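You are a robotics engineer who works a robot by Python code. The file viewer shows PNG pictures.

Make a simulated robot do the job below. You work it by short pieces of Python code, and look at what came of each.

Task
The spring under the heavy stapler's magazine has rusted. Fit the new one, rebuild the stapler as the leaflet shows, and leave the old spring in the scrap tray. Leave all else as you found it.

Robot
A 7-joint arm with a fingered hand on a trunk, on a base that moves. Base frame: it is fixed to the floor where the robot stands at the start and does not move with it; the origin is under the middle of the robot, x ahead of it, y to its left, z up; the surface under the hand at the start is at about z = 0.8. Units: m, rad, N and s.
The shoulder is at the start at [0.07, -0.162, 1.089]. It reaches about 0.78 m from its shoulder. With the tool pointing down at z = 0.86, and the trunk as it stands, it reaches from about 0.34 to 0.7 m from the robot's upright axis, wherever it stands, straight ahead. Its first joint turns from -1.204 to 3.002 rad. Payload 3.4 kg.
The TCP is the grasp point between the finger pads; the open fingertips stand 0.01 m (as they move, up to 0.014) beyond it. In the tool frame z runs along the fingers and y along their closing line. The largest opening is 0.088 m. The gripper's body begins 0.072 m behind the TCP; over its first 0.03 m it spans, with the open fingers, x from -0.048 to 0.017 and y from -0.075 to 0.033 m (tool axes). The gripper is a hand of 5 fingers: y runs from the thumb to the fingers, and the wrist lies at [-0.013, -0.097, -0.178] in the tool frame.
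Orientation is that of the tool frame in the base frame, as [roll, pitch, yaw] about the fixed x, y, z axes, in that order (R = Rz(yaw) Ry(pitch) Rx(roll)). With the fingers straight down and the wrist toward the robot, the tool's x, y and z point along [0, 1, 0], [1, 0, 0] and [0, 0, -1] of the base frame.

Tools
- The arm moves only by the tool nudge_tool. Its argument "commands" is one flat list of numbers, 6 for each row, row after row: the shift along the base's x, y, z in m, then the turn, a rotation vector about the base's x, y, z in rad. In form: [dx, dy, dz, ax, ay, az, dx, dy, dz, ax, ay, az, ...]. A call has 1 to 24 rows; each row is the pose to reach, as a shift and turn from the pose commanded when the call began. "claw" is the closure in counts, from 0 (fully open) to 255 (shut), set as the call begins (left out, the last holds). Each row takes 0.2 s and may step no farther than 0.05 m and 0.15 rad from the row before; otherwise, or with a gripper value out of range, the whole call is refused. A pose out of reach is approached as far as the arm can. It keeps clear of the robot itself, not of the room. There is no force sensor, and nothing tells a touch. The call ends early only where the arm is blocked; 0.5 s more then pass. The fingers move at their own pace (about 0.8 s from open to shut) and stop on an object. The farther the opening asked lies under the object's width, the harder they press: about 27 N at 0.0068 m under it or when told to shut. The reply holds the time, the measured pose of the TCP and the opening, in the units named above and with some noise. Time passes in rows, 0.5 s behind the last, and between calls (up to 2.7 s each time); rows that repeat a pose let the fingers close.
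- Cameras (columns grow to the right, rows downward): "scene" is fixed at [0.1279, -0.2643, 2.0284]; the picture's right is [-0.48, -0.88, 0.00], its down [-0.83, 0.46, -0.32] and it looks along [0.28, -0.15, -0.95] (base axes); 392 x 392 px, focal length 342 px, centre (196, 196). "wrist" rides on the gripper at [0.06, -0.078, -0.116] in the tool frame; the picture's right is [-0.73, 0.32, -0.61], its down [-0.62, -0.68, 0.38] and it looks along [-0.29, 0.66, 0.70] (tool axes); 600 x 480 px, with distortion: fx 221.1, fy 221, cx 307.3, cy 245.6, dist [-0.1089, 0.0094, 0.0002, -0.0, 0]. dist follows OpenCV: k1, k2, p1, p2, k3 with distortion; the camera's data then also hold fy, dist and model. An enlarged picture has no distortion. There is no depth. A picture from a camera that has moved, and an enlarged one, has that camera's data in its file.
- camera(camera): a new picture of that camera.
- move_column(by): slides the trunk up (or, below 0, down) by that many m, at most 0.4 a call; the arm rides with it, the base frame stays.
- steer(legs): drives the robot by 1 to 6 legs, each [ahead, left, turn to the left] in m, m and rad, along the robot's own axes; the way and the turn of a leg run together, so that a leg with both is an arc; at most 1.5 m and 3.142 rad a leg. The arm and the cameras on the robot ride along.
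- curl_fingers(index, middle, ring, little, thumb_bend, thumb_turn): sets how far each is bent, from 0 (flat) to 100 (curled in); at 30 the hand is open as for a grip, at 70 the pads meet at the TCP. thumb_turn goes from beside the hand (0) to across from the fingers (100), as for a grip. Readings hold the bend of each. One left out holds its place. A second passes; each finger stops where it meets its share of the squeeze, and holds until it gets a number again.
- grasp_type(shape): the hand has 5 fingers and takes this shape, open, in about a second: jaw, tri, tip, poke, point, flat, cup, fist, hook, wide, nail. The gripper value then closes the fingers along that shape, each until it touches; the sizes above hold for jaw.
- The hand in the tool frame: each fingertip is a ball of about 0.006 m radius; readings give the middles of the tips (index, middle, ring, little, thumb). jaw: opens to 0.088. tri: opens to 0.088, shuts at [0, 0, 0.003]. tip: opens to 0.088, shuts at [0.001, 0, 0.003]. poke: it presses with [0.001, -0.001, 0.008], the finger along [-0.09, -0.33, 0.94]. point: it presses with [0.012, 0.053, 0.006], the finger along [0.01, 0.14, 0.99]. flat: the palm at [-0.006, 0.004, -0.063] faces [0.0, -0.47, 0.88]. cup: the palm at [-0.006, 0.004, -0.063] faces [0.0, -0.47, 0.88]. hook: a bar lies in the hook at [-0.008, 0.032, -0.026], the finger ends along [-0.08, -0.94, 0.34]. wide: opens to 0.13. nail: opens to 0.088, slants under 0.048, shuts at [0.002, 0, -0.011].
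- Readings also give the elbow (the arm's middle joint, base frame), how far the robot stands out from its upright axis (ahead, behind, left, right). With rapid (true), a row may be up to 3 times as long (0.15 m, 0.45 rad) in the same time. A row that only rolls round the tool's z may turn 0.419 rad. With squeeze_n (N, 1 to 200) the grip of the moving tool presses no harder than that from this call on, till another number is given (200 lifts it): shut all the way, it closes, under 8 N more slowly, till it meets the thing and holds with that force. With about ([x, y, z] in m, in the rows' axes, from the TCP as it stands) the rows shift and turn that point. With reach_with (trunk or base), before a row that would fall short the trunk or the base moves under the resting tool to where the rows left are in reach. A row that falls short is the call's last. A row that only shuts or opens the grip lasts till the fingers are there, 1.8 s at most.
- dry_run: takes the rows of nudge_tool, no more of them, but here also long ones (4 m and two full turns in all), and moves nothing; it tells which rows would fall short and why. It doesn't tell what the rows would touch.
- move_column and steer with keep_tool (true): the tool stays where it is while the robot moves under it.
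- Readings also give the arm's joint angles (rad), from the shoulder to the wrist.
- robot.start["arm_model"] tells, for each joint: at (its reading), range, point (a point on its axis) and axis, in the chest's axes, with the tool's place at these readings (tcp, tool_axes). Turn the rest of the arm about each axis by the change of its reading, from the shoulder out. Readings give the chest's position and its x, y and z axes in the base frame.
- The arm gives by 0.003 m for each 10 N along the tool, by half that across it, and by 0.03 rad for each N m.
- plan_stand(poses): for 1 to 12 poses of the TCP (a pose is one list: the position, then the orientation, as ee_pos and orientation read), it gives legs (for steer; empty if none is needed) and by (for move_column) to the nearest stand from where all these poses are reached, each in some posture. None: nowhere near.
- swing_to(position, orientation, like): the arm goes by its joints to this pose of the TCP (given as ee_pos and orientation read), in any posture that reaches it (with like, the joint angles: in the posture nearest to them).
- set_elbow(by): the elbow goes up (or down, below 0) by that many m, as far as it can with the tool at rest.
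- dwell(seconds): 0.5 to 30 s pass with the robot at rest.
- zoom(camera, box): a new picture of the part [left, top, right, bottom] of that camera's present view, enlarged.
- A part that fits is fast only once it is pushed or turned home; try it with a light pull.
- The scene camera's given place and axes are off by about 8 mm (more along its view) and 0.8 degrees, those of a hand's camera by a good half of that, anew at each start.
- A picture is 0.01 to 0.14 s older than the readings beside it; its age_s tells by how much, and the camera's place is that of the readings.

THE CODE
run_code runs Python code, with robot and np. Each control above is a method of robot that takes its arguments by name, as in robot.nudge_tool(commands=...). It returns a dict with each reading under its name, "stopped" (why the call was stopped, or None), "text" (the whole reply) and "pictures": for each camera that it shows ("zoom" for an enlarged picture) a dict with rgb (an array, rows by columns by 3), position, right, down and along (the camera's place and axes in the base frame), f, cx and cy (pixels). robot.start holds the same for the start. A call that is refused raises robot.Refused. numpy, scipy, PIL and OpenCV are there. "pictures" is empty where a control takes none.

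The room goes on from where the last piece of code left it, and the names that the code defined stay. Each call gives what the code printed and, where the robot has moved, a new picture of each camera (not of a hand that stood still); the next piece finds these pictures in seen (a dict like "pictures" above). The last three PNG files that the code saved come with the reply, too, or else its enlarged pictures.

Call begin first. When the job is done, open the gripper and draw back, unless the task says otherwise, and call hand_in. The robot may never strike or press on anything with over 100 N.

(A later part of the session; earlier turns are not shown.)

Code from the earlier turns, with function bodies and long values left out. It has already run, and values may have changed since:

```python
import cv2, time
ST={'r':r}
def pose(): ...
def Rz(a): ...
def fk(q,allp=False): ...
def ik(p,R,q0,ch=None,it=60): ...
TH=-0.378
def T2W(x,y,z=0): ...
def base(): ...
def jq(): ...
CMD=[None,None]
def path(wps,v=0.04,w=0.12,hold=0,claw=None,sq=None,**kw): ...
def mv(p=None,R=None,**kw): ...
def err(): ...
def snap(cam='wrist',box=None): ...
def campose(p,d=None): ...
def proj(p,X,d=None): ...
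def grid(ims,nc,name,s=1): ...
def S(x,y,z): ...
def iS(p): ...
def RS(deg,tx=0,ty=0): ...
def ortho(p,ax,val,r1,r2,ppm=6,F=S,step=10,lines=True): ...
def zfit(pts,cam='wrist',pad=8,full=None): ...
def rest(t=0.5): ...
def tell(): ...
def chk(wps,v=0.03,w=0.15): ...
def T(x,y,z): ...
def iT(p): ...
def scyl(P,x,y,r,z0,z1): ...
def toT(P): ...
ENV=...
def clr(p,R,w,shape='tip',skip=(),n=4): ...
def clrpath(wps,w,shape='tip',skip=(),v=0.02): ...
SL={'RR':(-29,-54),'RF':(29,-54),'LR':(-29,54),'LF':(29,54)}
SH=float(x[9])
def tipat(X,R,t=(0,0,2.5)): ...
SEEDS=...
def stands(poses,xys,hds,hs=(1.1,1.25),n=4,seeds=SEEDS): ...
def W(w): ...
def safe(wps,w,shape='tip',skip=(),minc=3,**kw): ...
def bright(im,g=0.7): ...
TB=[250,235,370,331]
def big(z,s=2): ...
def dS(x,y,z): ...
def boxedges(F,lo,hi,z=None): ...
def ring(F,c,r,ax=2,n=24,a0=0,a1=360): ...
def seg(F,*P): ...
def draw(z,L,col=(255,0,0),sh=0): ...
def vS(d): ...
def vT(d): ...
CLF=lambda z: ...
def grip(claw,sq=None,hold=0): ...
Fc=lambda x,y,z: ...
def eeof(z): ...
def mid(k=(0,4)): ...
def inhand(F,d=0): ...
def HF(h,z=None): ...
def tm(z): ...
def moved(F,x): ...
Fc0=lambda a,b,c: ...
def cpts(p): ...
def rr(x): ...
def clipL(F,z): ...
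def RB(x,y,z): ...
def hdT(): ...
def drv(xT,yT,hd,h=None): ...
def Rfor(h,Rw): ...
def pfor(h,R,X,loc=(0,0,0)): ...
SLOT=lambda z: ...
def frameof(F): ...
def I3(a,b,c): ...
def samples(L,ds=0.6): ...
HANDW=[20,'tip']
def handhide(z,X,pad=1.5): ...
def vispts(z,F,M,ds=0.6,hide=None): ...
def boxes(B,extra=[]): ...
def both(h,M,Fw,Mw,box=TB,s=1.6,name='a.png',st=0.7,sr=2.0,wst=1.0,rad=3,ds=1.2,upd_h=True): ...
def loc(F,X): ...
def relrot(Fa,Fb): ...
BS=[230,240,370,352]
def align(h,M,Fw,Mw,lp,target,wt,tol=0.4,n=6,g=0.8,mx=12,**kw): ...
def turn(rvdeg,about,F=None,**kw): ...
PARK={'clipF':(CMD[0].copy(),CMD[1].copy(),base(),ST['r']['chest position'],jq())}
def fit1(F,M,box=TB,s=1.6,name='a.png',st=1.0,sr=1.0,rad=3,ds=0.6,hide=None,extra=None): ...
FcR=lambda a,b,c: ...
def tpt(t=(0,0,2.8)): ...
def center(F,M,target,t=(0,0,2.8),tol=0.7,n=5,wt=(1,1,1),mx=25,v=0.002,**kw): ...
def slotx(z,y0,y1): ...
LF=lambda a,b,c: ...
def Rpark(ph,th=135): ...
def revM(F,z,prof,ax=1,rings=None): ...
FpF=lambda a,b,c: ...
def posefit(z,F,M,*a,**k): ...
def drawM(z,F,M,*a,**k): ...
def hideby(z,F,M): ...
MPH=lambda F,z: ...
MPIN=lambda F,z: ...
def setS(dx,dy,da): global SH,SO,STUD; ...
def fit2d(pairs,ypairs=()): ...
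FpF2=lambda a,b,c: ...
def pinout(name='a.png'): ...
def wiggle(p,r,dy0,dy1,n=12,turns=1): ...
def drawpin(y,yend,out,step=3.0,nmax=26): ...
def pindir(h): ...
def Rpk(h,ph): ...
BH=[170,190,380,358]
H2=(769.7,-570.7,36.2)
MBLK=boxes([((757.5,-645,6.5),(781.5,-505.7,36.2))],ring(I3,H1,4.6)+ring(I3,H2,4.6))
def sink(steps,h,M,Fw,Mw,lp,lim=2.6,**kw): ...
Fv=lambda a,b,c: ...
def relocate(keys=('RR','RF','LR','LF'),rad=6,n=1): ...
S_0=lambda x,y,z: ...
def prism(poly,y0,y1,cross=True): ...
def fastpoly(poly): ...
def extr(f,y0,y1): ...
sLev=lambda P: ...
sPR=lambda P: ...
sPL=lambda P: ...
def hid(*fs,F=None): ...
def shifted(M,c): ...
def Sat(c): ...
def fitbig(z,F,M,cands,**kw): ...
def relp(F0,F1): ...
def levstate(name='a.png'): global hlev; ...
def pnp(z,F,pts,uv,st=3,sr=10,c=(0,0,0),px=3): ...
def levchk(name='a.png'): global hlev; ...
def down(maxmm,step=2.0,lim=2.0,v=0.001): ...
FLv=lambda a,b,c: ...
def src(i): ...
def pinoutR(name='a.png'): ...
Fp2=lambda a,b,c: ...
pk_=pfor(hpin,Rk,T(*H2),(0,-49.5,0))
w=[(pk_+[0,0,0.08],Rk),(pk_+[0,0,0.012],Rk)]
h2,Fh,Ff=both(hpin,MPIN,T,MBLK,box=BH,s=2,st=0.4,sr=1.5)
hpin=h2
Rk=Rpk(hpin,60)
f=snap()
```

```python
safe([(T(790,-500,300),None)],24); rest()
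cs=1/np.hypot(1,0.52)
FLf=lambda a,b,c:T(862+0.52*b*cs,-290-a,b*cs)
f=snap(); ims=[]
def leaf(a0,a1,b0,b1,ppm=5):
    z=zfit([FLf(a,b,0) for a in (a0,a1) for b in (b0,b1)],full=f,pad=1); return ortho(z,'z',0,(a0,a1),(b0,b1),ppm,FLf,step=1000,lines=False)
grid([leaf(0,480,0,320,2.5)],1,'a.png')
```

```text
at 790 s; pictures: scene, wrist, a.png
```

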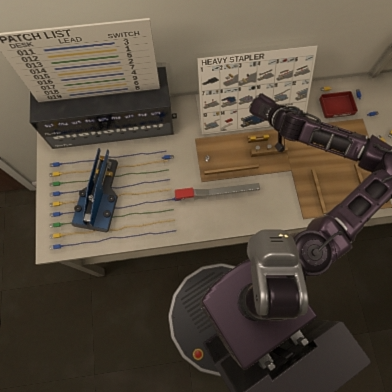

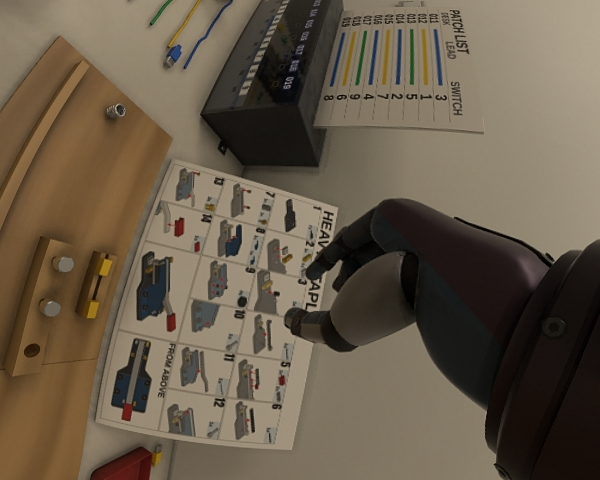

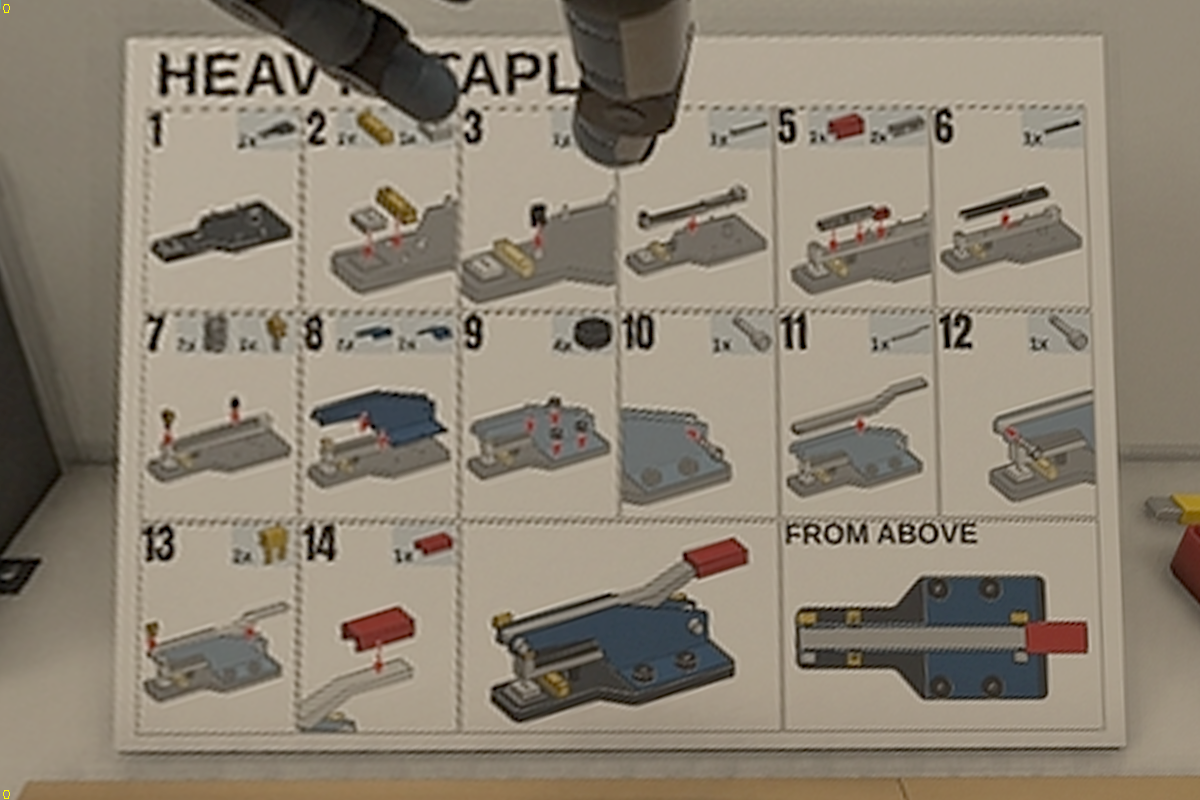

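```python
grid([leaf(55,122,196,262,9),leaf(182,250,196,262,9),leaf(246,312,196,262,9),leaf(55,122,112,178,9),leaf(120,186,112,178,9),leaf(184,250,112,178,9)],3,'a.png')
```

```text
at 790 s; pictures: a.png
```

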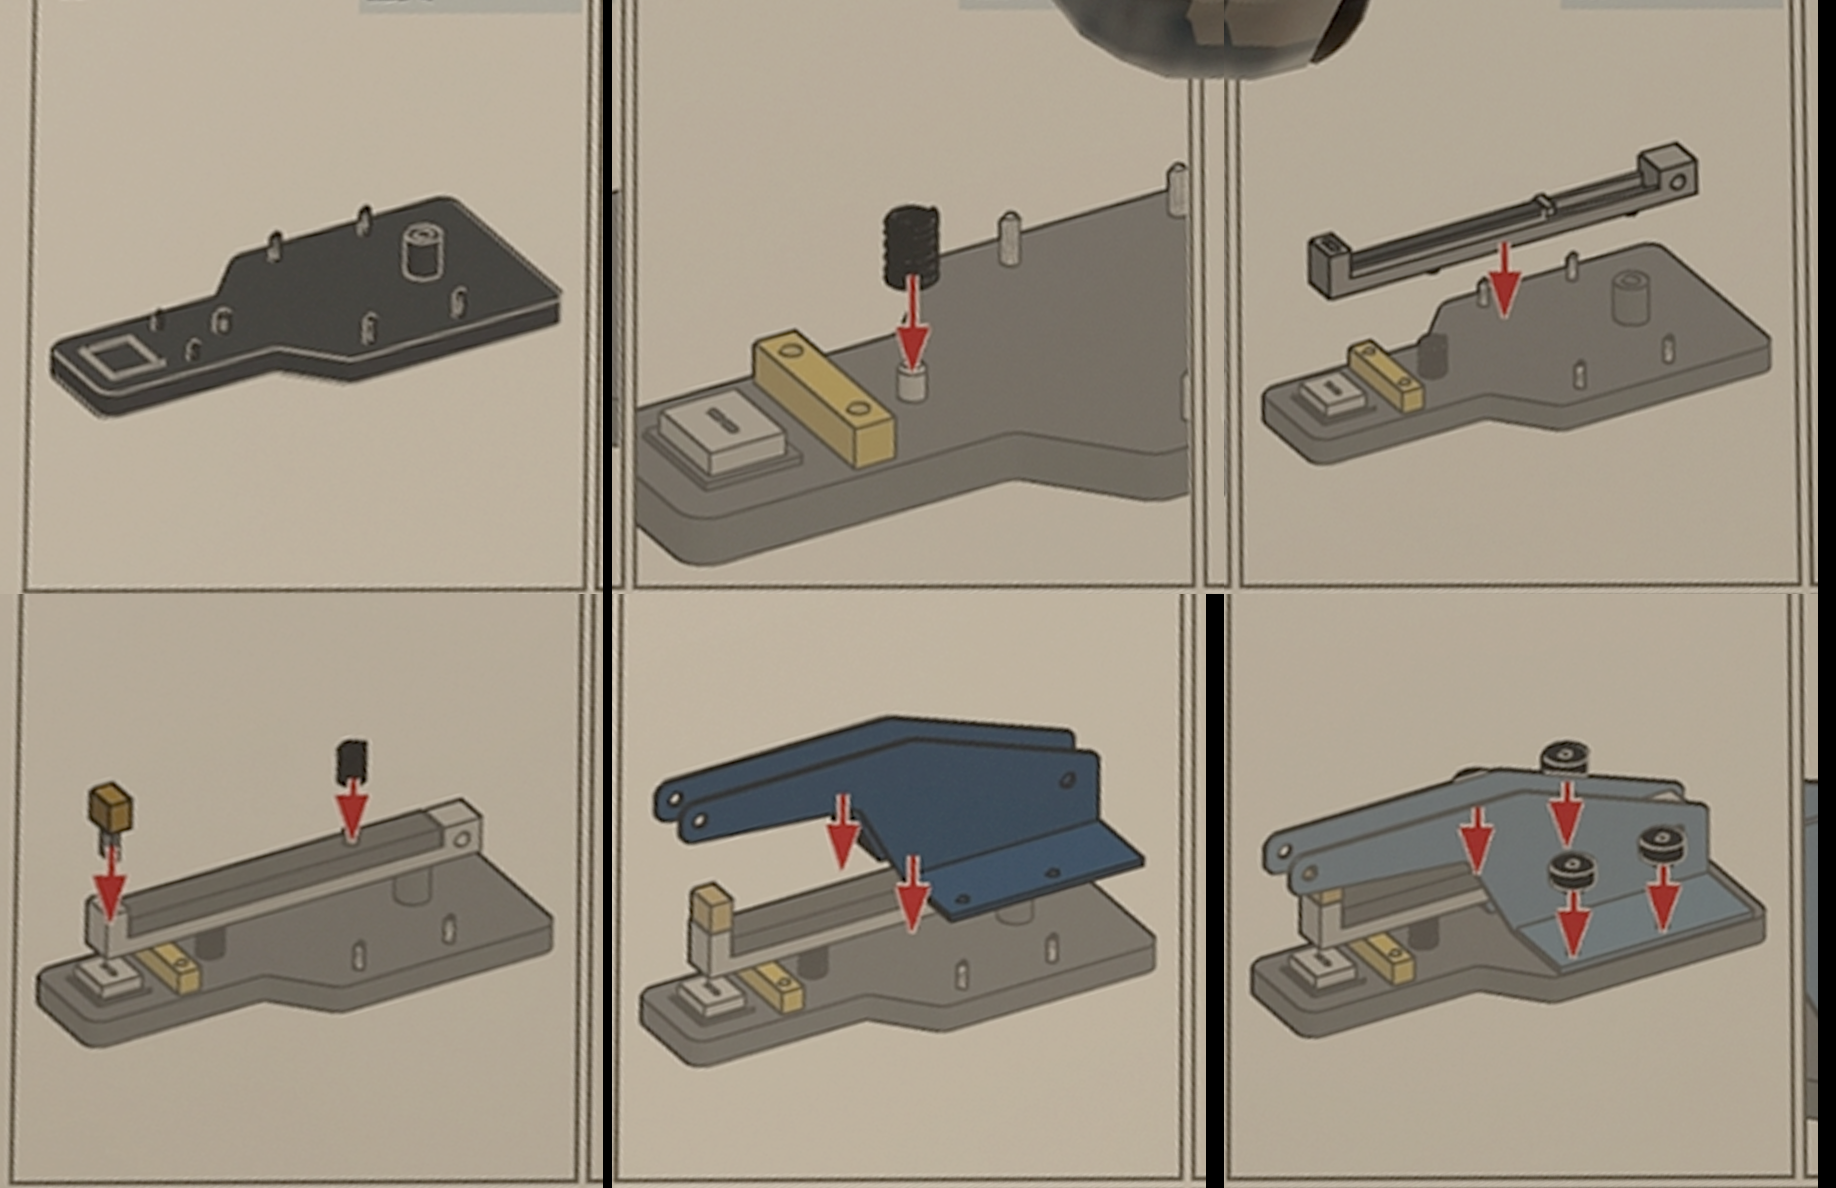

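```python
print(iT(S(0,0,0)),np.degrees(SH-TH))
def Rnut(psi,lean):
    "psi: yaw of tool y from stapler x; lean>0 leans the hand toward its -x side"
    return Rz(np.radians(psi))@RS(0,lean)
print((Rz(-SH)@Rnut(0,30)).round(2))
for k,(x,y) in SL.items():
    for lean in ((0,15,25,35) if y<0 else (-20,-30,-40)):
        ok=[]
        for psi in range(-90,91,10):
            R=Rnut(psi,lean); c=clr(tipat(S(x,y,30.5),R),R,36,'tip',skip=('nut'+k,),n=1)[0]
            if c[0]>3: ok.append(psi)
        print(k,lean,(min(ok),max(ok),len(ok)) if ok else None)
z=snap('scene',[20,110,392,280]); grid([ortho(z,'z',0,(440,940),(-980,340),1.3,T,step=100)[::-1].transpose(1,0,2)[::-1,::-1][:, :]],1,'a.png')
```

```text
[638.6886  96.2047   0.    ] -17.98381303400825
[[ 0.    1.   -0.  ]
 [ 0.87 -0.    0.5 ]
 [ 0.5   0.   -0.87]]
RR 0 (-50, 50, 11)
RR 15 (-60, 60, 13)
RR 25 (-60, 60, 13)
RR 35 (-70, 40, 12)
RF 0 (-40, 50, 10)
RF 15 (-60, 60, 13)
RF 25 (-60, 60, 13)
RF 35 (-70, 70, 15)
LR -20 (-70, 60, 11)
LR -30 (-70, 70, 15)
LR -40 (-70, 70, 15)
LF -20 (-70, 60, 10)
LF -30 (-70, 70, 15)
LF -40 (-70, 70, 15)
at 790 s; pictures: a.png
```

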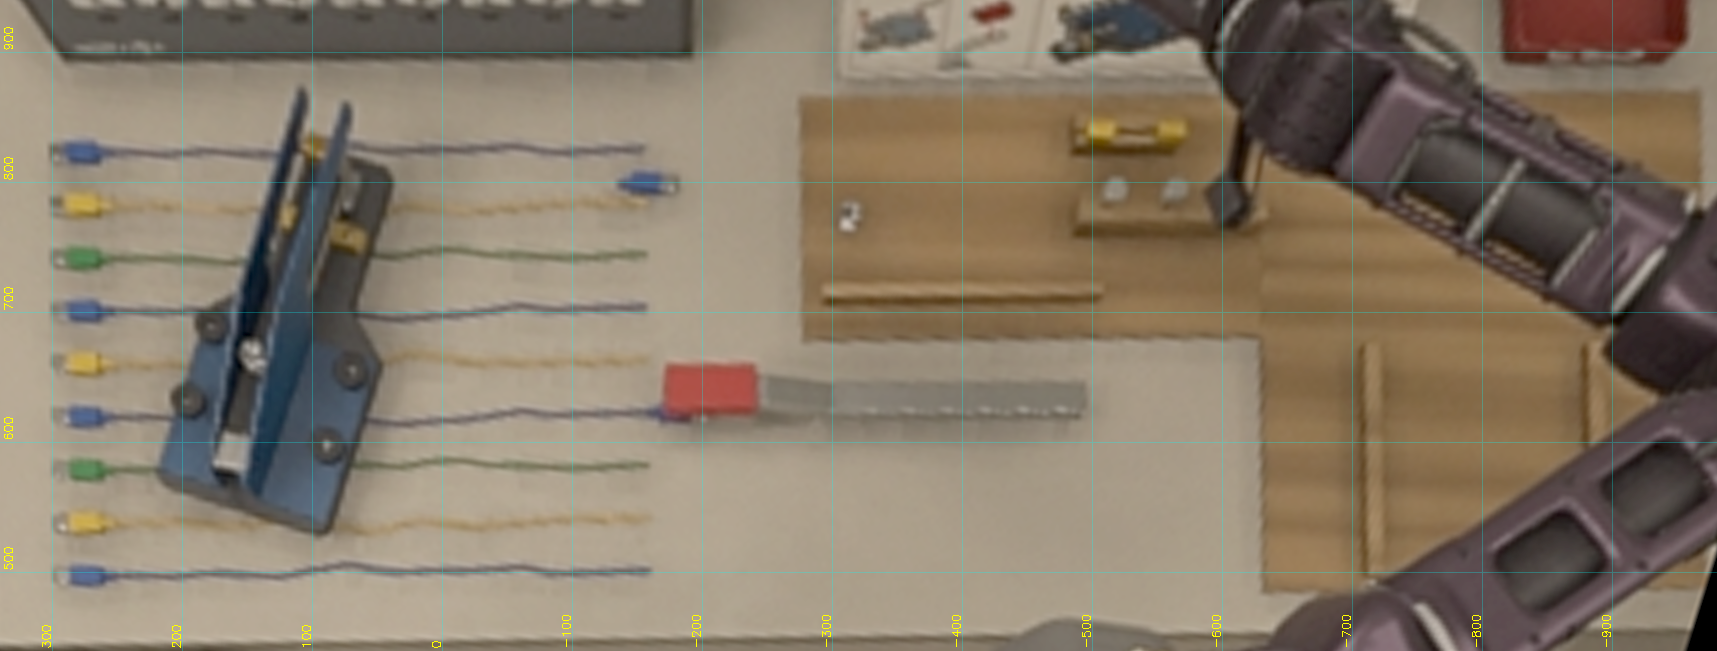

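```python
t=time.time()
def nposes(k,lean,ps): return [(tipat(S(*SL[k],30.5),Rnut(p,lean)),Rnut(p,lean)) for p in ps]
R=Rnut(0,20)
P=nposes('RR',20,(-55,0,55))+nposes('RF',20,(55,0,-55))+[(tipat(T(720,-230,10),R),R)]
print('right'); o=stands(P,[(0.165,y) for y in (0.0,0.1,0.2,0.3)],[-20,0,20],hs=(1.2,1.3),n=4,seeds=SEEDS[:1]+SEEDS[3:5])
R=Rnut(0,-30)
P=nposes('LR',-30,(-55,0,55))+nposes('LF',-30,(55,0,-55))
print('left'); o=stands(P,[(0.165,y) for y in (0.2,0.3,0.4,0.5)],[-20,0,20],hs=(1.2,1.3),n=4,seeds=SEEDS[:1]+SEEDS[3:5])
print(time.time()-t, robot.start['arm_model'] if 0 else '', [j['range'] for j in robot.start['arm_model']['joints']] if 'joints' in robot.start['arm_model'] else robot.start['arm_model'].keys())
```

```text
right
left
    (0.01, 0.165, 0.5, 20, 1.3, [1.07, 0.97, -2.01, 1.17, 1.14, -1.38, 1.96])
1.4524524211883545  dict_keys(['at', 'range', 'point', 'axis', 'slides', 'tcp', 'tool_axes'])
at 790 s; pictures: none, as the robot has not moved
```

```python
print(robot.start['arm_model']['range'])
def yawrange(X,lean,xT,yT,hd,h,seeds,ps=range(-90,91,15),mm=0.08):
    c=T2W(xT,yT);ch=(np.array([c[0],c[1],h]),Rz(TH+np.radians(hd))); ps=list(ps); best=(0,)
    for p0 in (0,):
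      for s in seeds:
        R=Rnut(p0,lean); q0,e,m=ik(tipat(X,R),R,s,ch,it=26)
        if e>3e-3 or m<mm: continue
        lim=[]
        for sg in (1,-1):
            q=q0;last=p0
            for p in range(p0+sg*15,sg*91,sg*15):
                R=Rnut(p,lean); q,e,m=ik(tipat(X,R),R,q,ch,it=14)
                if e>3e-3 or m<mm or q[3]<0.45 or fk(q,True)[2][3][2]+h<0.97: break
                last=p
            lim.append(last)
        sc=min(lim[0],60)-max(lim[1],-60)
        if sc>best[0]: best=(sc,lim[1],lim[0],q0.round(2).tolist())
    return best
t=time.time()
for nm,X,lean,ys in [('R',S(0,-54,30),20,(-0.1,0.05,0.2,0.35)),('L',S(0,54,30),-30,(0.2,0.35,0.5))]:
    out=[]
    for y in ys:
        for hd in (-25,0,25):
            for h in (1.15,1.3): out.append((yawrange(X,lean,0.175,y,hd,h,SEEDS[:1]+SEEDS[3:5]),y,hd,h))
    out.sort(key=lambda o:-o[0][0])
    for o in out[:7]: print(nm,o)
print(time.time()-t)
```

```text
[[-1.15192, 2.96706], [-0.40143, 2.56563], [-2.56563, 2.56563], [0.03491, 2.51327], [-2.86234, 2.86234], [-1.41372, 1.41372], [-3.00197, 3.00197]]
R ((105, -60, 45, [0.83, 0.63, -1.47, 1.33, 0.65, -0.44, 1.09]), 0.35, -25, 1.3)
R ((105, -45, 75, [0.49, 1.13, -1.26, 1.58, 0.17, -0.37, 1.75]), 0.35, 0, 1.3)
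R ((105, -45, 90, [1.31, 2.03, -2.07, 2.07, 0.34, -0.35, 1.79]), 0.35, 25, 1.15)
R ((90, -30, 75, [0.66, 0.06, -1.53, 1.41, 0.03, -1.0, 1.63]), 0.05, -25, 1.3)
R ((90, -30, 75, [0.73, 0.41, -1.46, 1.52, 0.22, -0.78, 1.48]), 0.2, -25, 1.3)
R ((90, -30, 90, [0.54, 0.87, -1.33, 1.78, 0.02, -0.82, 1.86]), 0.2, 0, 1.3)
R ((90, -30, 90, [0.25, 1.28, -1.33, 1.93, -0.29, -0.86, 2.54]), 0.2, 25, 1.3)
L ((90, -30, 90, [0.67, 1.3, -1.69, 1.61, 0.27, -1.12, 1.72]), 0.5, 25, 1.3)
L ((75, -15, 90, [0.98, 0.26, -1.69, 1.04, 0.25, -1.11, 1.07]), 0.5, -25, 1.3)
L ((60, 0, 60, [1.48, 0.39, -2.0, 1.53, 0.65, -1.3, 1.2]), 0.5, -25, 1.15)
L ((60, 0, 90, [0.92, 0.83, -1.7, 1.43, 0.27, -1.2, 1.36]), 0.5, 0, 1.3)
L ((60, 0, 90, [1.02, 1.66, -1.69, 2.04, 0.47, -1.32, 1.4]), 0.5, 25, 1.15)
L ((0,), 0.2, -25, 1.15)
L ((0,), 0.2, -25, 1.3)
4.569443225860596
at 790 s; pictures: none, as the robot has not moved
```

```python
w=[(RB(0.42,-0.25,1.08),Rz(np.radians(25))@Rnut(20,10))]; print(chk(w)); safe(w,24)
drv(0.175,0.35,0,1.3); print(jq(),iT(pose()[0]))
R=Rnut(20,20); w=[(tipat(S(-29,-60,130),R),R),(tipat(S(-29,-56,60),R),R)]; print(chk(w),clrpath(w,38))
safe(w,38,claw=W(38)); HANDW[:]=[38,'tip']; rest(); tell()
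z=snap('wrist',BS); zb=big(z,2); draw(zb,ring(S,(-29,-54,36),13)+ring(S,(-29,-54,24),13)+ring(S,(-29,-54,36),4)); grid([zb['rgb']],1,'a.png')
```

```text
(0.222, 1.207, array([ 1.33,  1.48, -1.4 ,  2.29,  1.12, -0.98,  0.95]))
base [ 0.2938  0.2571 -0.381 ] T [0.1782 0.3474]
[ 1.691  1.478 -1.798  2.292  1.1   -0.935  0.986] [596.9639  91.7974 301.3   ]
(0.265, 0.984, array([ 0.64,  1.26, -1.43,  1.67,  0.76, -0.16,  0.99])) (21.0, 'index', 'nutRR')
S [-29.4 -55.   61.6] err [-0.7  1.8 -0.7] [-0.14 -0.14 -0.09] grip 0.0381 q [ 0.803  1.257 -1.646  1.681  0.394 -0.138  1.407]
at 801 s; pictures: scene, wrist, a.png
```

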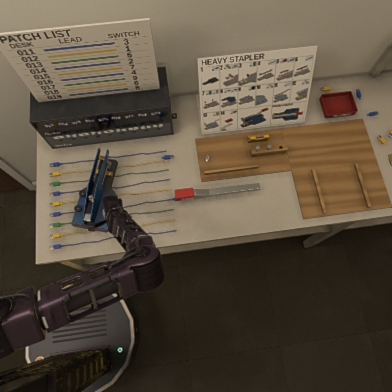

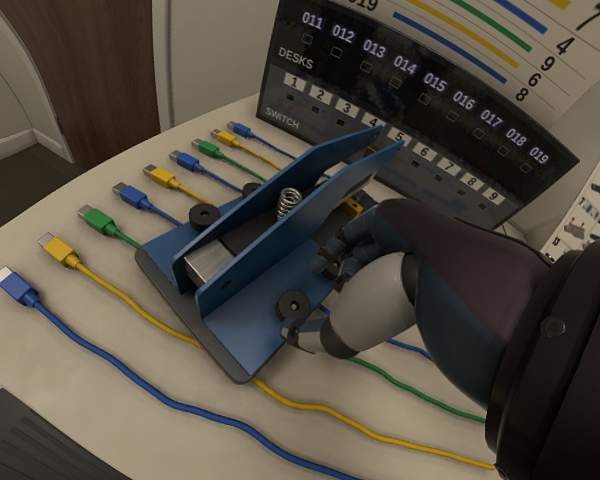

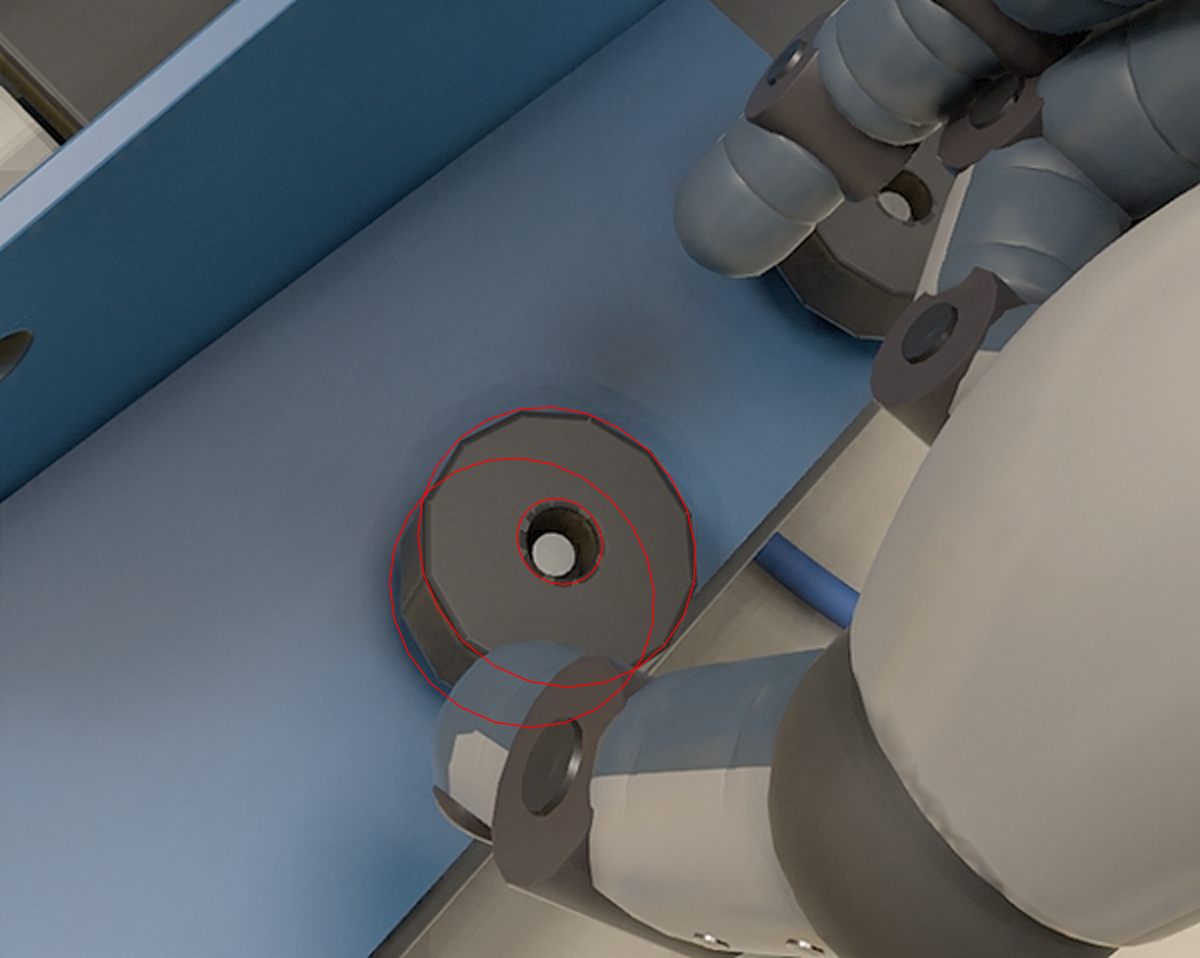

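```python
NV=[z]
for psi in (-40,60):
    R=Rnut(psi,20); w=[(tipat(S(-29,-56,52),R),R)]; print(chk(w),clrpath(w,38)); safe(w,38); rest(); NV.append(snap('wrist',TB))
def nutM(Rr=12.9,zt=6,zb=-6):
    P=[(Rr*np.cos(a),Rr*np.sin(a)) for a in np.radians(np.arange(0,361,30))]
    L=seg(I3,*[(a,b,zt) for a,b in P])+seg(I3,*[(a,b,zb) for a,b in P])+[(I3(a,b,zb),I3(a,b,zt)) for a,b in P[:12]]+ring(I3,(0,0,zt),3.8,n=16)
    N=np.array([[np.cos(a),np.sin(a)] for a in np.radians(np.arange(15,360,30))])
    sdf=lambda Q:np.maximum((Q[:,:2]@N.T).max(1)-Rr*np.cos(np.radians(15)),np.maximum(Q[:,2]-zt,zb-Q[:,2]))
    return dict(L=L,sdf=sdf,far=40)
MNUT=nutM()
Fn=Sat((-29,-54,30)); ims=[]
for z in NV:
    ST['z']=z; Fh=fitbig(z,Fn,MNUT,[(0,0,0,0,0,a) for a in (-12,-6,0,6,12)],st=1,sr=(0.3,0.3,4),rad=2); print(relp(S,Fh)); zb=big(z,1); drawM(zb,Fh,MNUT); ims.append(zb['rgb'])
grid(ims,2,'a.png',1.5)
```

```text
(0.198, 0.976, array([ 0.04,  0.91, -0.67,  1.92, -0.02, -1.22,  2.05])) (14.9, 'thumb', 'nutRR')
(0.204, 0.976, array([ 1.18,  1.05, -2.11,  1.25, -0.21,  0.6 ,  1.67])) (7.5, 'index', 'plateR')
(array([-28.9, -54.2,  30.3]), array([ 0.3, -0. ,  3.1]))
(array([-29.9, -54.1,  30.3]), array([ 0.3, -0.1,  0.2]))
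(array([-28.7, -53.6,  29.5]), array([-0.1,  0.2, -3.2]))
at 808 s; pictures: scene, wrist, a.png
```

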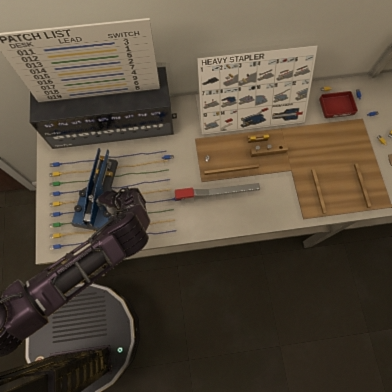

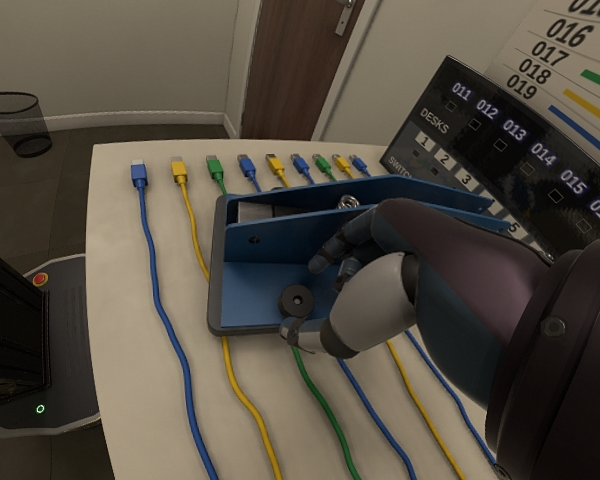

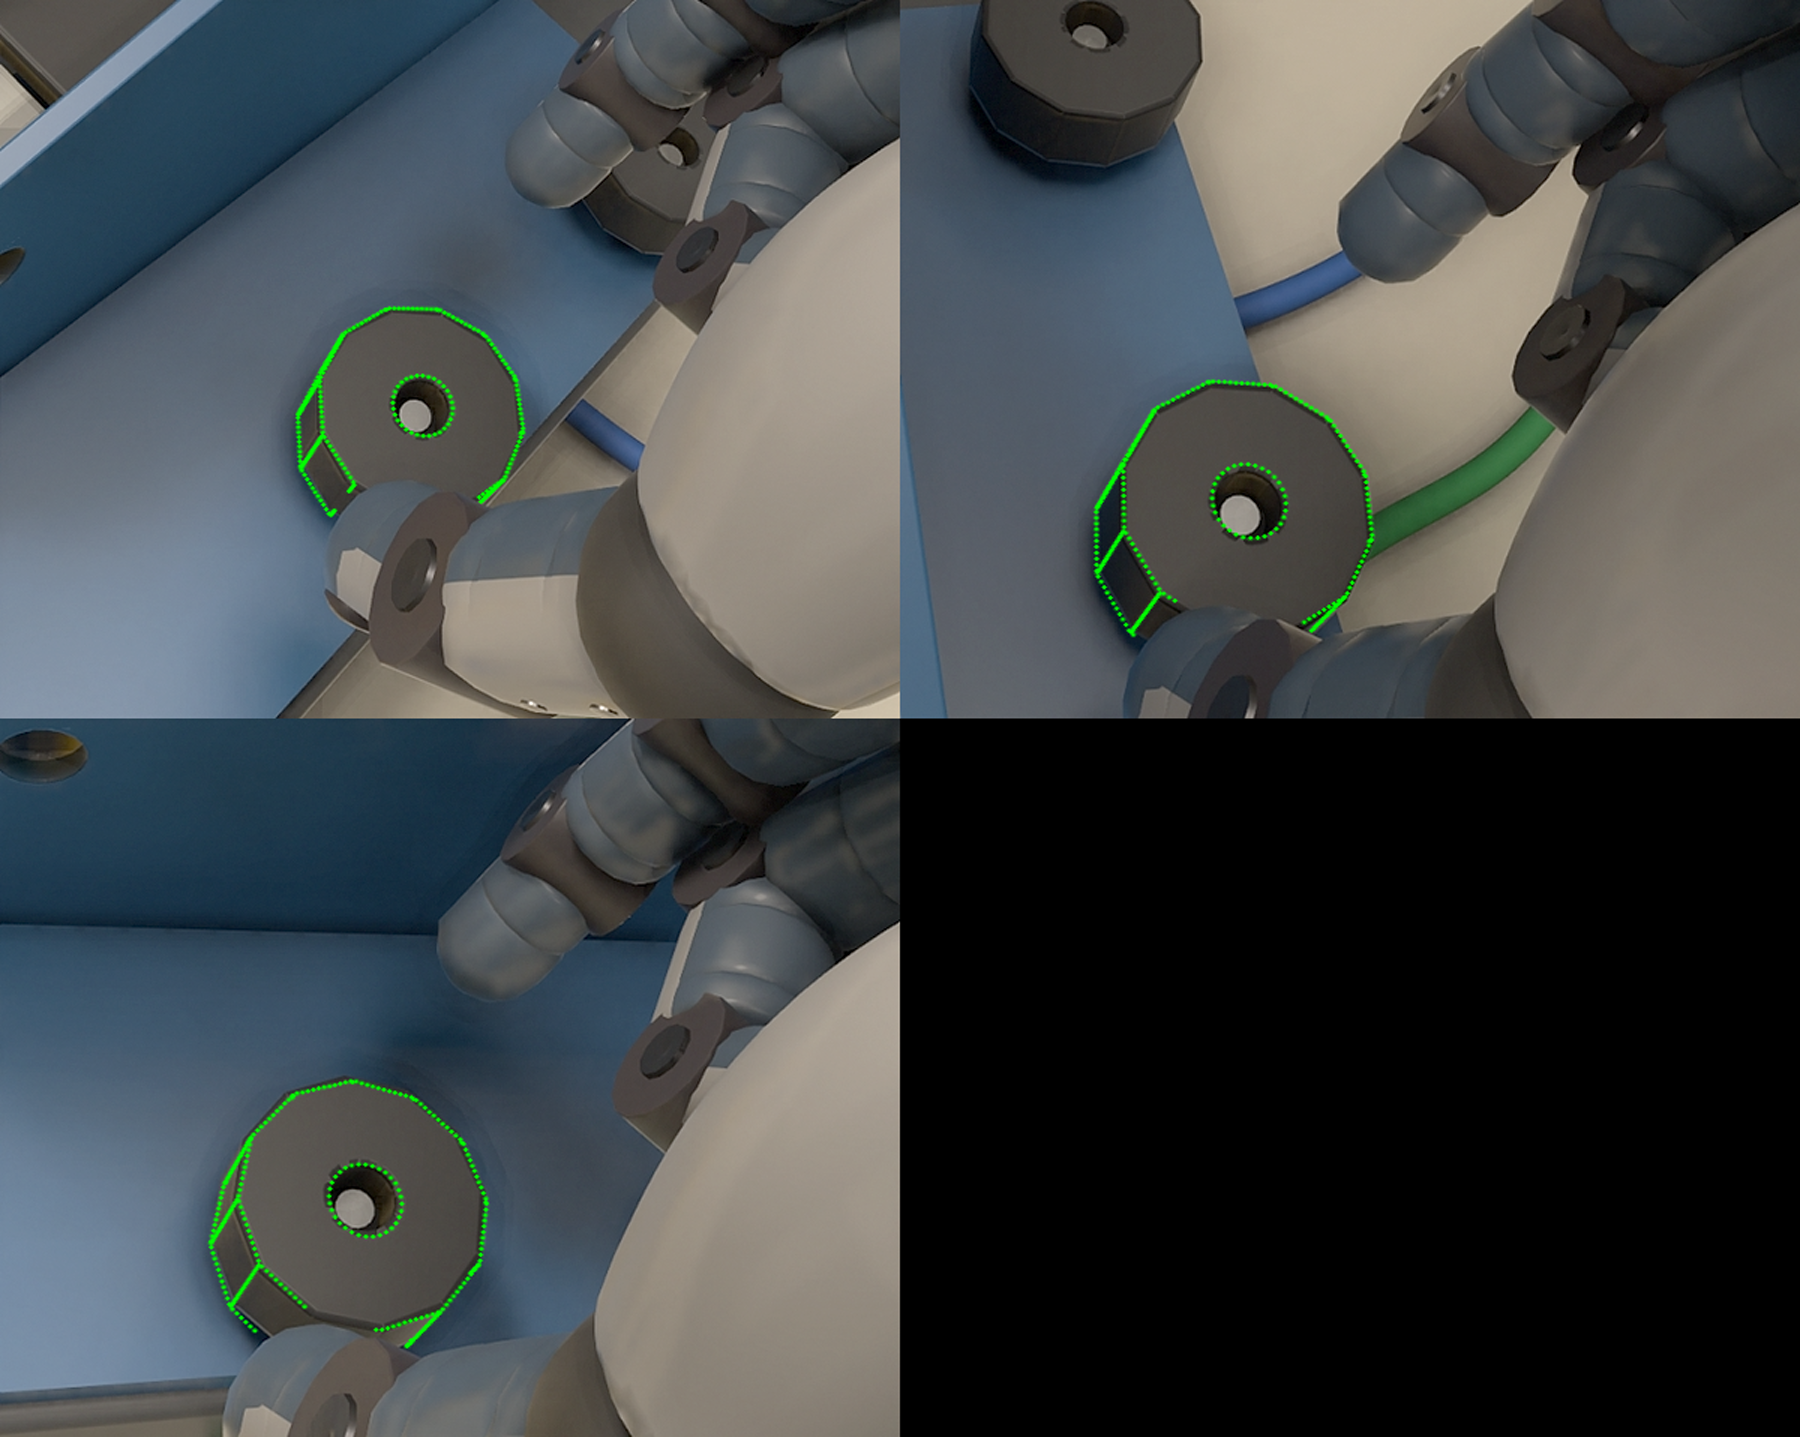

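```python
MNUT=nutM(13.0); NC=S(-29.2,-54,30.5)
def npose(C,psi,lean,dz=0): R=Rnut(psi,lean); return (tipat(C+[0,0,dz/1000],R),R)
def arc(C,p0,p1,lean,dz0=0,dz1=None,step=8):
    dz1=dz0 if dz1 is None else dz1; n=int(np.ceil(abs(p1-p0)/step)); return [npose(C,p0+(p1-p0)*k/n,lean,dz0+(dz1-dz0)*k/n) for k in range(1,n+1)]
def nutfit(C,name='a.png',s=1.2,angs=(-12,-6,0,6,12),st=1,sr=(0.3,0.3,4)):
    z=snap('wrist',TB); ST['z']=z; c=iS(C); Fh=fitbig(z,Sat(c),MNUT,[(0,0,0,0,0,a) for a in angs],st=st,sr=sr,rad=2); zb=big(z,s); ST['raw']=zb['rgb'].copy(); drawM(zb,Fh,MNUT); ST['zb']=zb
    if name: grid([zb['rgb']],1,name)
    a,b=relp(S,Fh); print('   nut',a,b,'tip-nut',vS(tpt()-Fh(0,0,0)),'err',vS(err()[0]),np.degrees(err()[1]).round(1),'w',ST['r']['grip_width']); return Fh
safe(arc(NC,60,-43,20,20),38,w=0.15) if 0 else path(arc(NC,60,-43,20,20),w=0.15)
safe([npose(NC,-43,20)],38,skip=('nutRR',),v=0.005); ims=[]
Fh=nutfit(NC,None); ims.append(ST['raw'])
grip(255,sq=16); HANDW[0]=24; Fh=nutfit(NC,None); ims.append(ST['raw'])
for a,b in [(-43,-33),(-33,-13)]:
    path(arc(NC,a,b,20,step=4)); Fh=nutfit(NC,None); ims.append(ST['raw'])
grid(ims,2,'a.png')
```

```text
nut [-30.6 -54.1  30.7] [ 0.  -0.1  0.1] tip-nut [-0.5  1.4 -1.2] err [-0.6  1.4  0.1] [ 0.1 -0.2 -0.2] w 0.0381
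grip 0.0224 [60.0, 96.0, 98.0, 99.0, 60.0, 100.0] [[0.0015, 0.0161, 0.0028], [-0.0079, -0.0031, -0.0438], [0.0003, -0.0167, 0.0023]]
   nut [-30.7 -54.1  30.7] [ 0.  -0.  -0.8] tip-nut [ 0.2  1.3 -1.1] err [-0.   1.4  0.1] [ 0.1 -0.2 -0.1] w 0.0224
   nut [-29.5 -53.5  31.3] [ 0.1 -0.1  0.2] tip-nut [-0.7  1.  -0.9] err [-0.7  0.2  0.7] [-0.1  0.1 -0.3] w 0.0205
   nut [-30.4 -55.   31. ] [  0.2  -0.  -10.7] tip-nut [-0.8  1.2 -0.9] err [-0.6  0.4  0.9] [-0.1  0.  -0.1] w 0.021
at 816 s; pictures: scene, wrist, a.png
```

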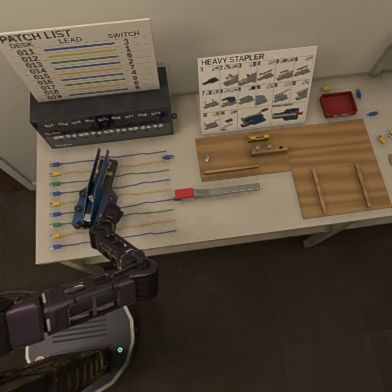

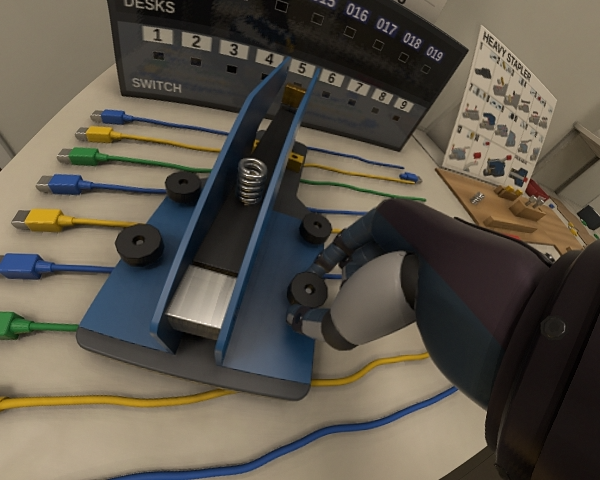

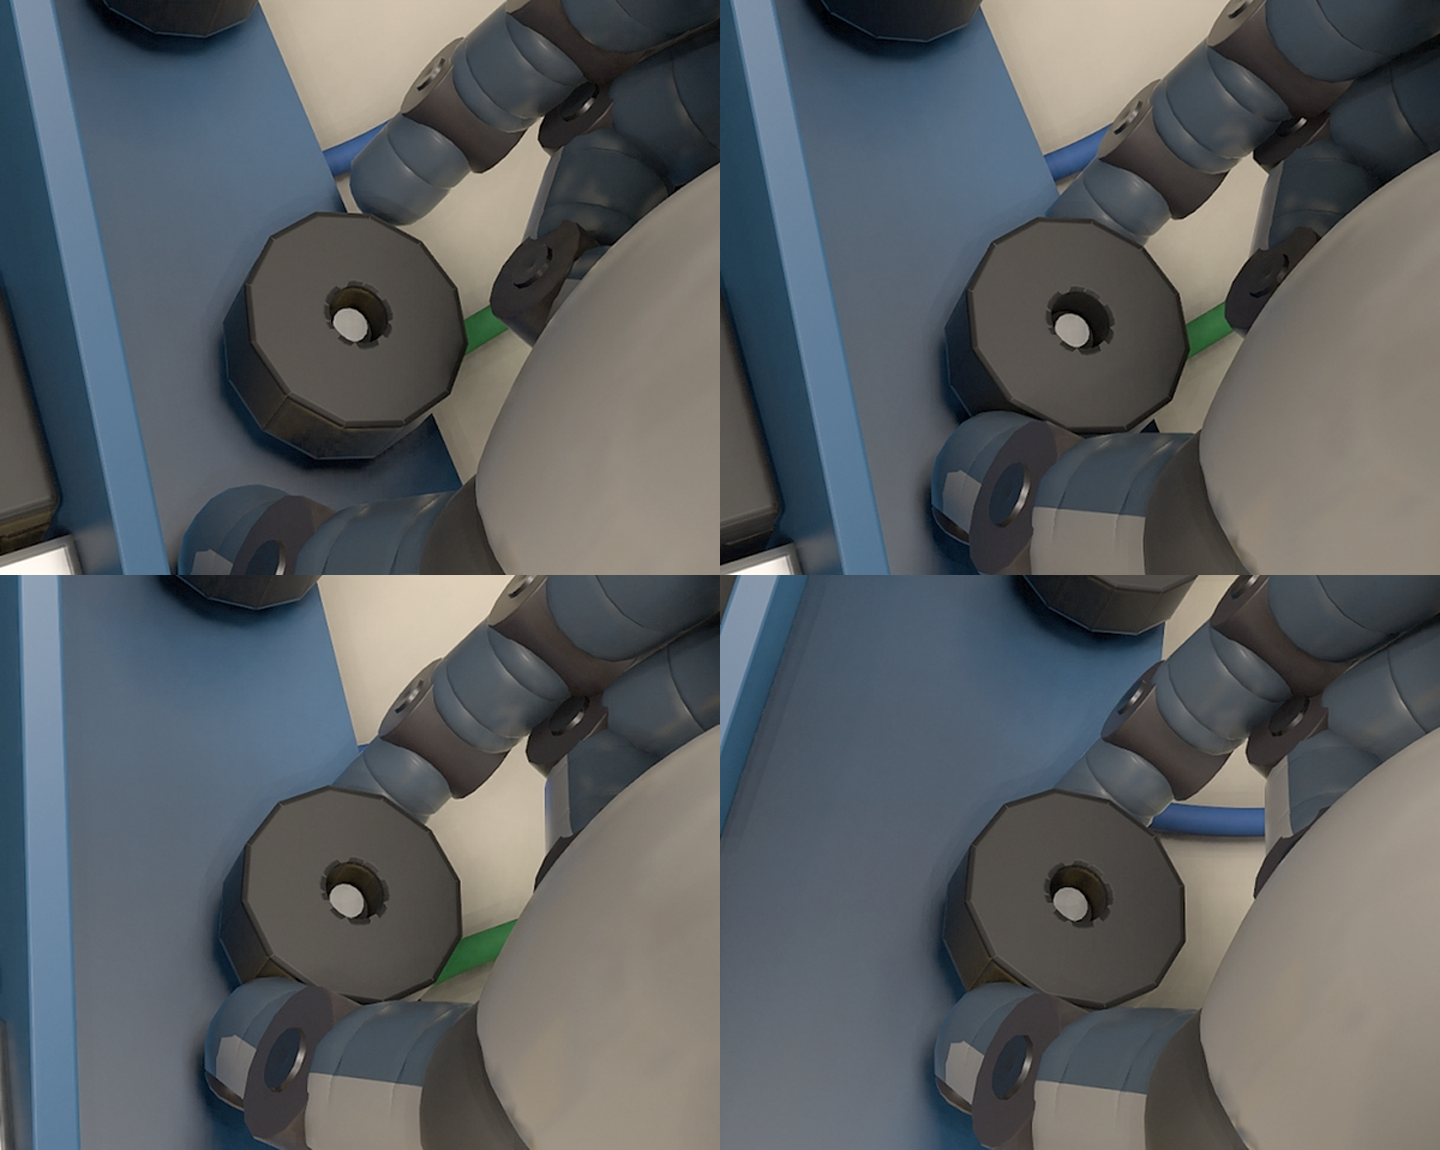

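```python
ims=[]; NC=S(-30,-54.5,30.7)
for a,b in [(-13,20),(20,55)]:
    path(arc(NC,a,b,20,step=6)); Fh=nutfit(NC,None); ims.append(ST['raw'])
mv(CMD[0]+[0,0,0.002],v=0.001); Fh=nutfit(NC,None); ims.append(ST['raw'])
mv(CMD[0]-[0,0,0.002],v=0.001); grip(W(37),hold=1); Fh=nutfit(NC,None); ims.append(ST['raw'])
grid(ims,2,'a.png')
```

```text
nut [-29.4 -55.3  31.4] [ 0.2  0.3 -6.7] tip-nut [-1.2  0.3 -1.2] err [-0.7  0.8 -0.6] [ 0.3 -0.3  0.1] w 0.02
   nut [-28.2 -53.5  29. ] [  0.1   0.2 -10.3] tip-nut [-1.8 -1.3  0.4] err [ 0.6 -0.3 -1.1] [-0.1 -0.1 -0. ] w 0.0197
   nut [-26.9 -52.7  29.4] [-0.   0.2 -9.5] tip-nut [-2.  -0.9  0.9] err [-0.9  1.  -0.5] [-0.1 -0.  -0.2] w 0.0187
grip 0.0367 [52.0, 93.0, 95.0, 96.0, 53.0, 100.0] [[0.0001, 0.0253, 0.0042], [-0.0078, -0.0031, -0.0396], [0.0003, -0.0251, 0.0033]]
   nut [-28.6 -53.7  30.7] [ 0.   0.4 -5.8] tip-nut [-1.6  0.1 -1.7] err [-1.2  0.1 -0.5] [-0.1 -0.  -0.2] w 0.0367
at 822 s; pictures: scene, wrist, a.png
```

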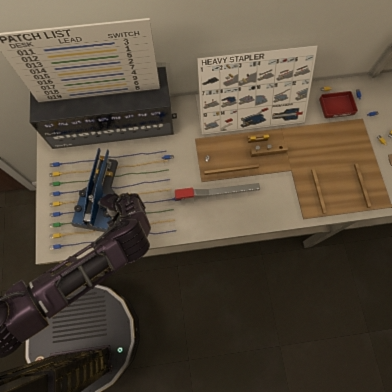

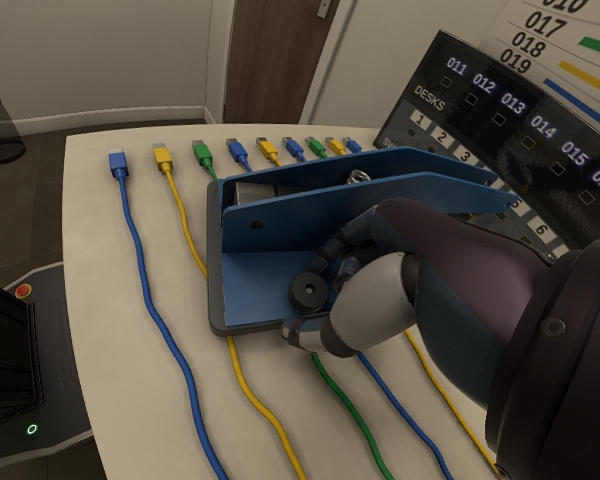

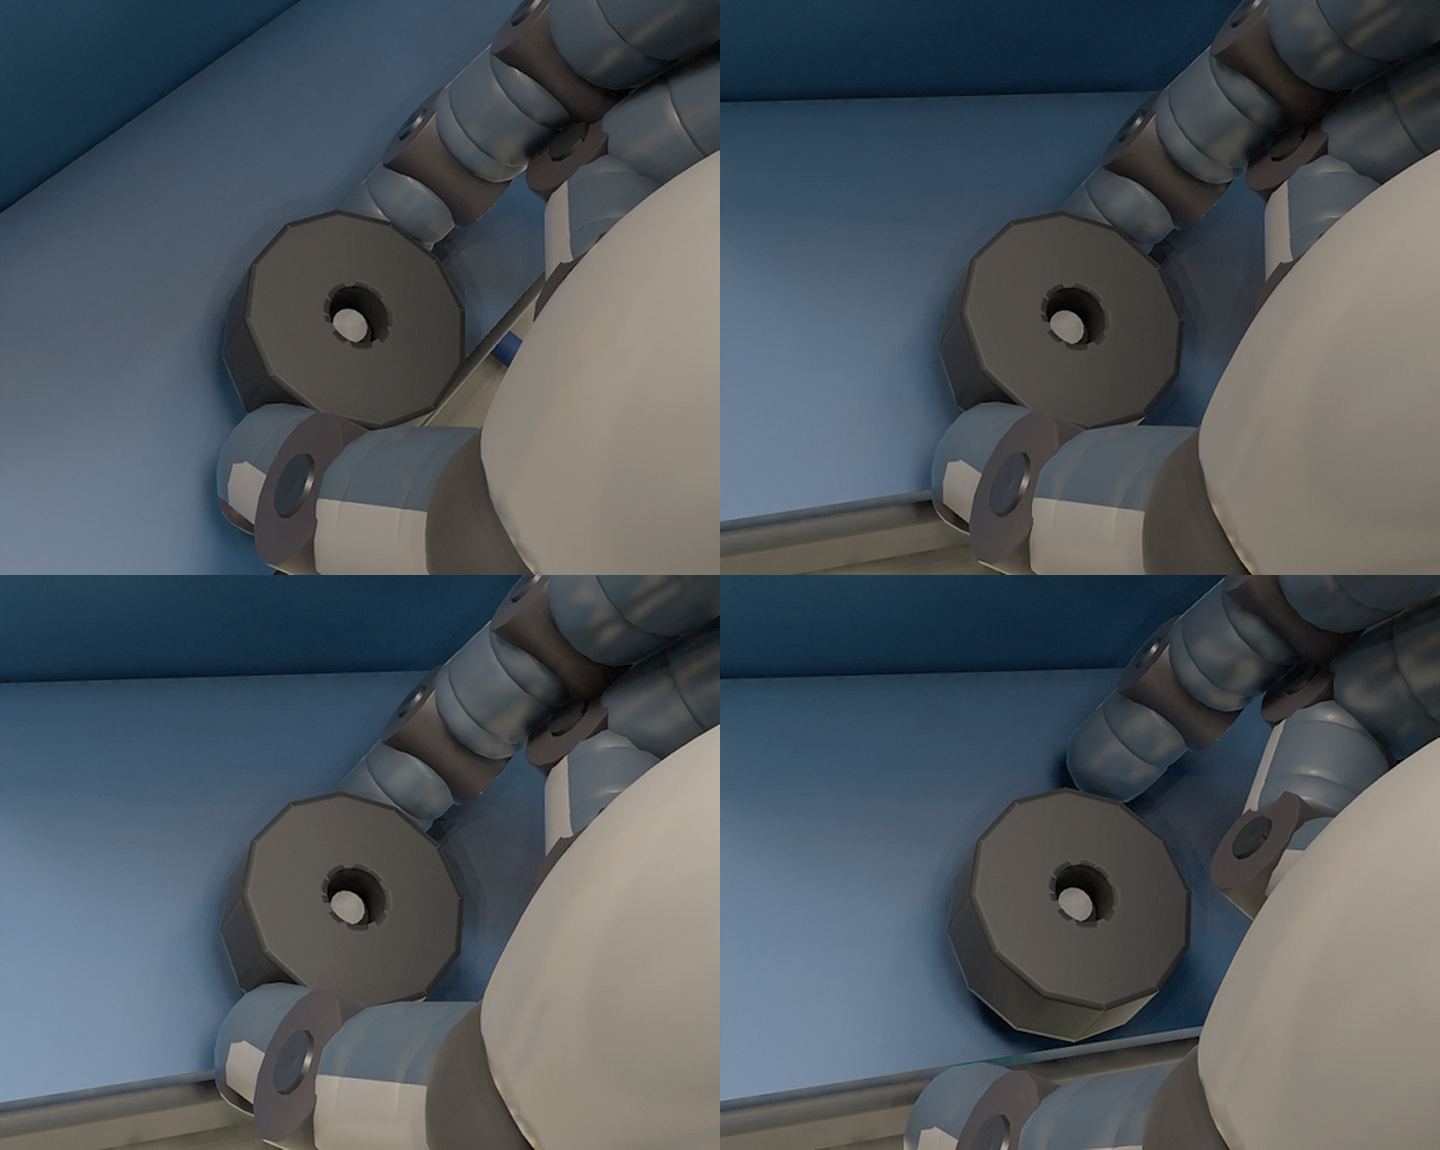

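```python
NC=S(-29.3,-54.2,30.8)
def crop(F,half=9,n=300):
    z=ST['z']; u,v=proj(z,F(0,0,6)); r=half*z['f']/np.linalg.norm(F(0,0,6)-campose(z)[0])/1000
    im=cv2.getRectSubPix(bright(z['rgb']),(int(2*r),int(2*r)),(float(u),float(v))); return cv2.resize(im,(n,n),interpolation=cv2.INTER_CUBIC)
def stroke(C,pa,pb,lean,cur,sq=16,dz=0,rise=0):
    "open hand at yaw cur -> go to pa, pinch, turn to pb (stays shut)"
    if abs(cur-pa)>0.5: path(arc(C,cur,pa,lean,dz),w=0.15)
    mv(claw=255,sq=sq); HANDW[0]=22; path(arc(C,pa,pb,lean,dz,dz+rise),w=0.15)
def nopen(w=36): mv(claw=W(w)); HANDW[0]=w
ims=[]; cur=55
for i in range(4):
    stroke(NC,-45,55,20,cur); cur=55; nopen(); Fh=nutfit(NC,None); ims.append(crop(Fh,16,400))
grid(ims,4,'a.png')
```

```text
nut [-28.6 -53.9  30.1] [-0.1 -0.1 -0.9] tip-nut [-1.5 -0.6  0. ] err [ 0.  -0.7  1. ] [ 0.3 -0.  -0.1] w 0.0385
   nut [-28.6 -53.7  30.7] [ -0.2   0.3 -10.8] tip-nut [-1.5 -0.3  0.3] err [-1.1 -0.1  0.1] [ 0.2 -0.1  0.1] w 0.0373
   nut [-28.1 -54.1  30.4] [ 0.1 -0.  -5.1] tip-nut [-2.2 -0.7 -0.7] err [-1.2 -0.5  0.1] [ 0.1 -0.  -0.1] w 0.0367
   nut [-30.5 -54.8  30.7] [-0.4  0.1 -6.5] tip-nut [-1.   0.2 -1. ] err [-1.1 -0.2 -0.1] [ 0.2 -0.   0. ] w 0.0363
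at 859 s; pictures: scene, wrist, a.png
```

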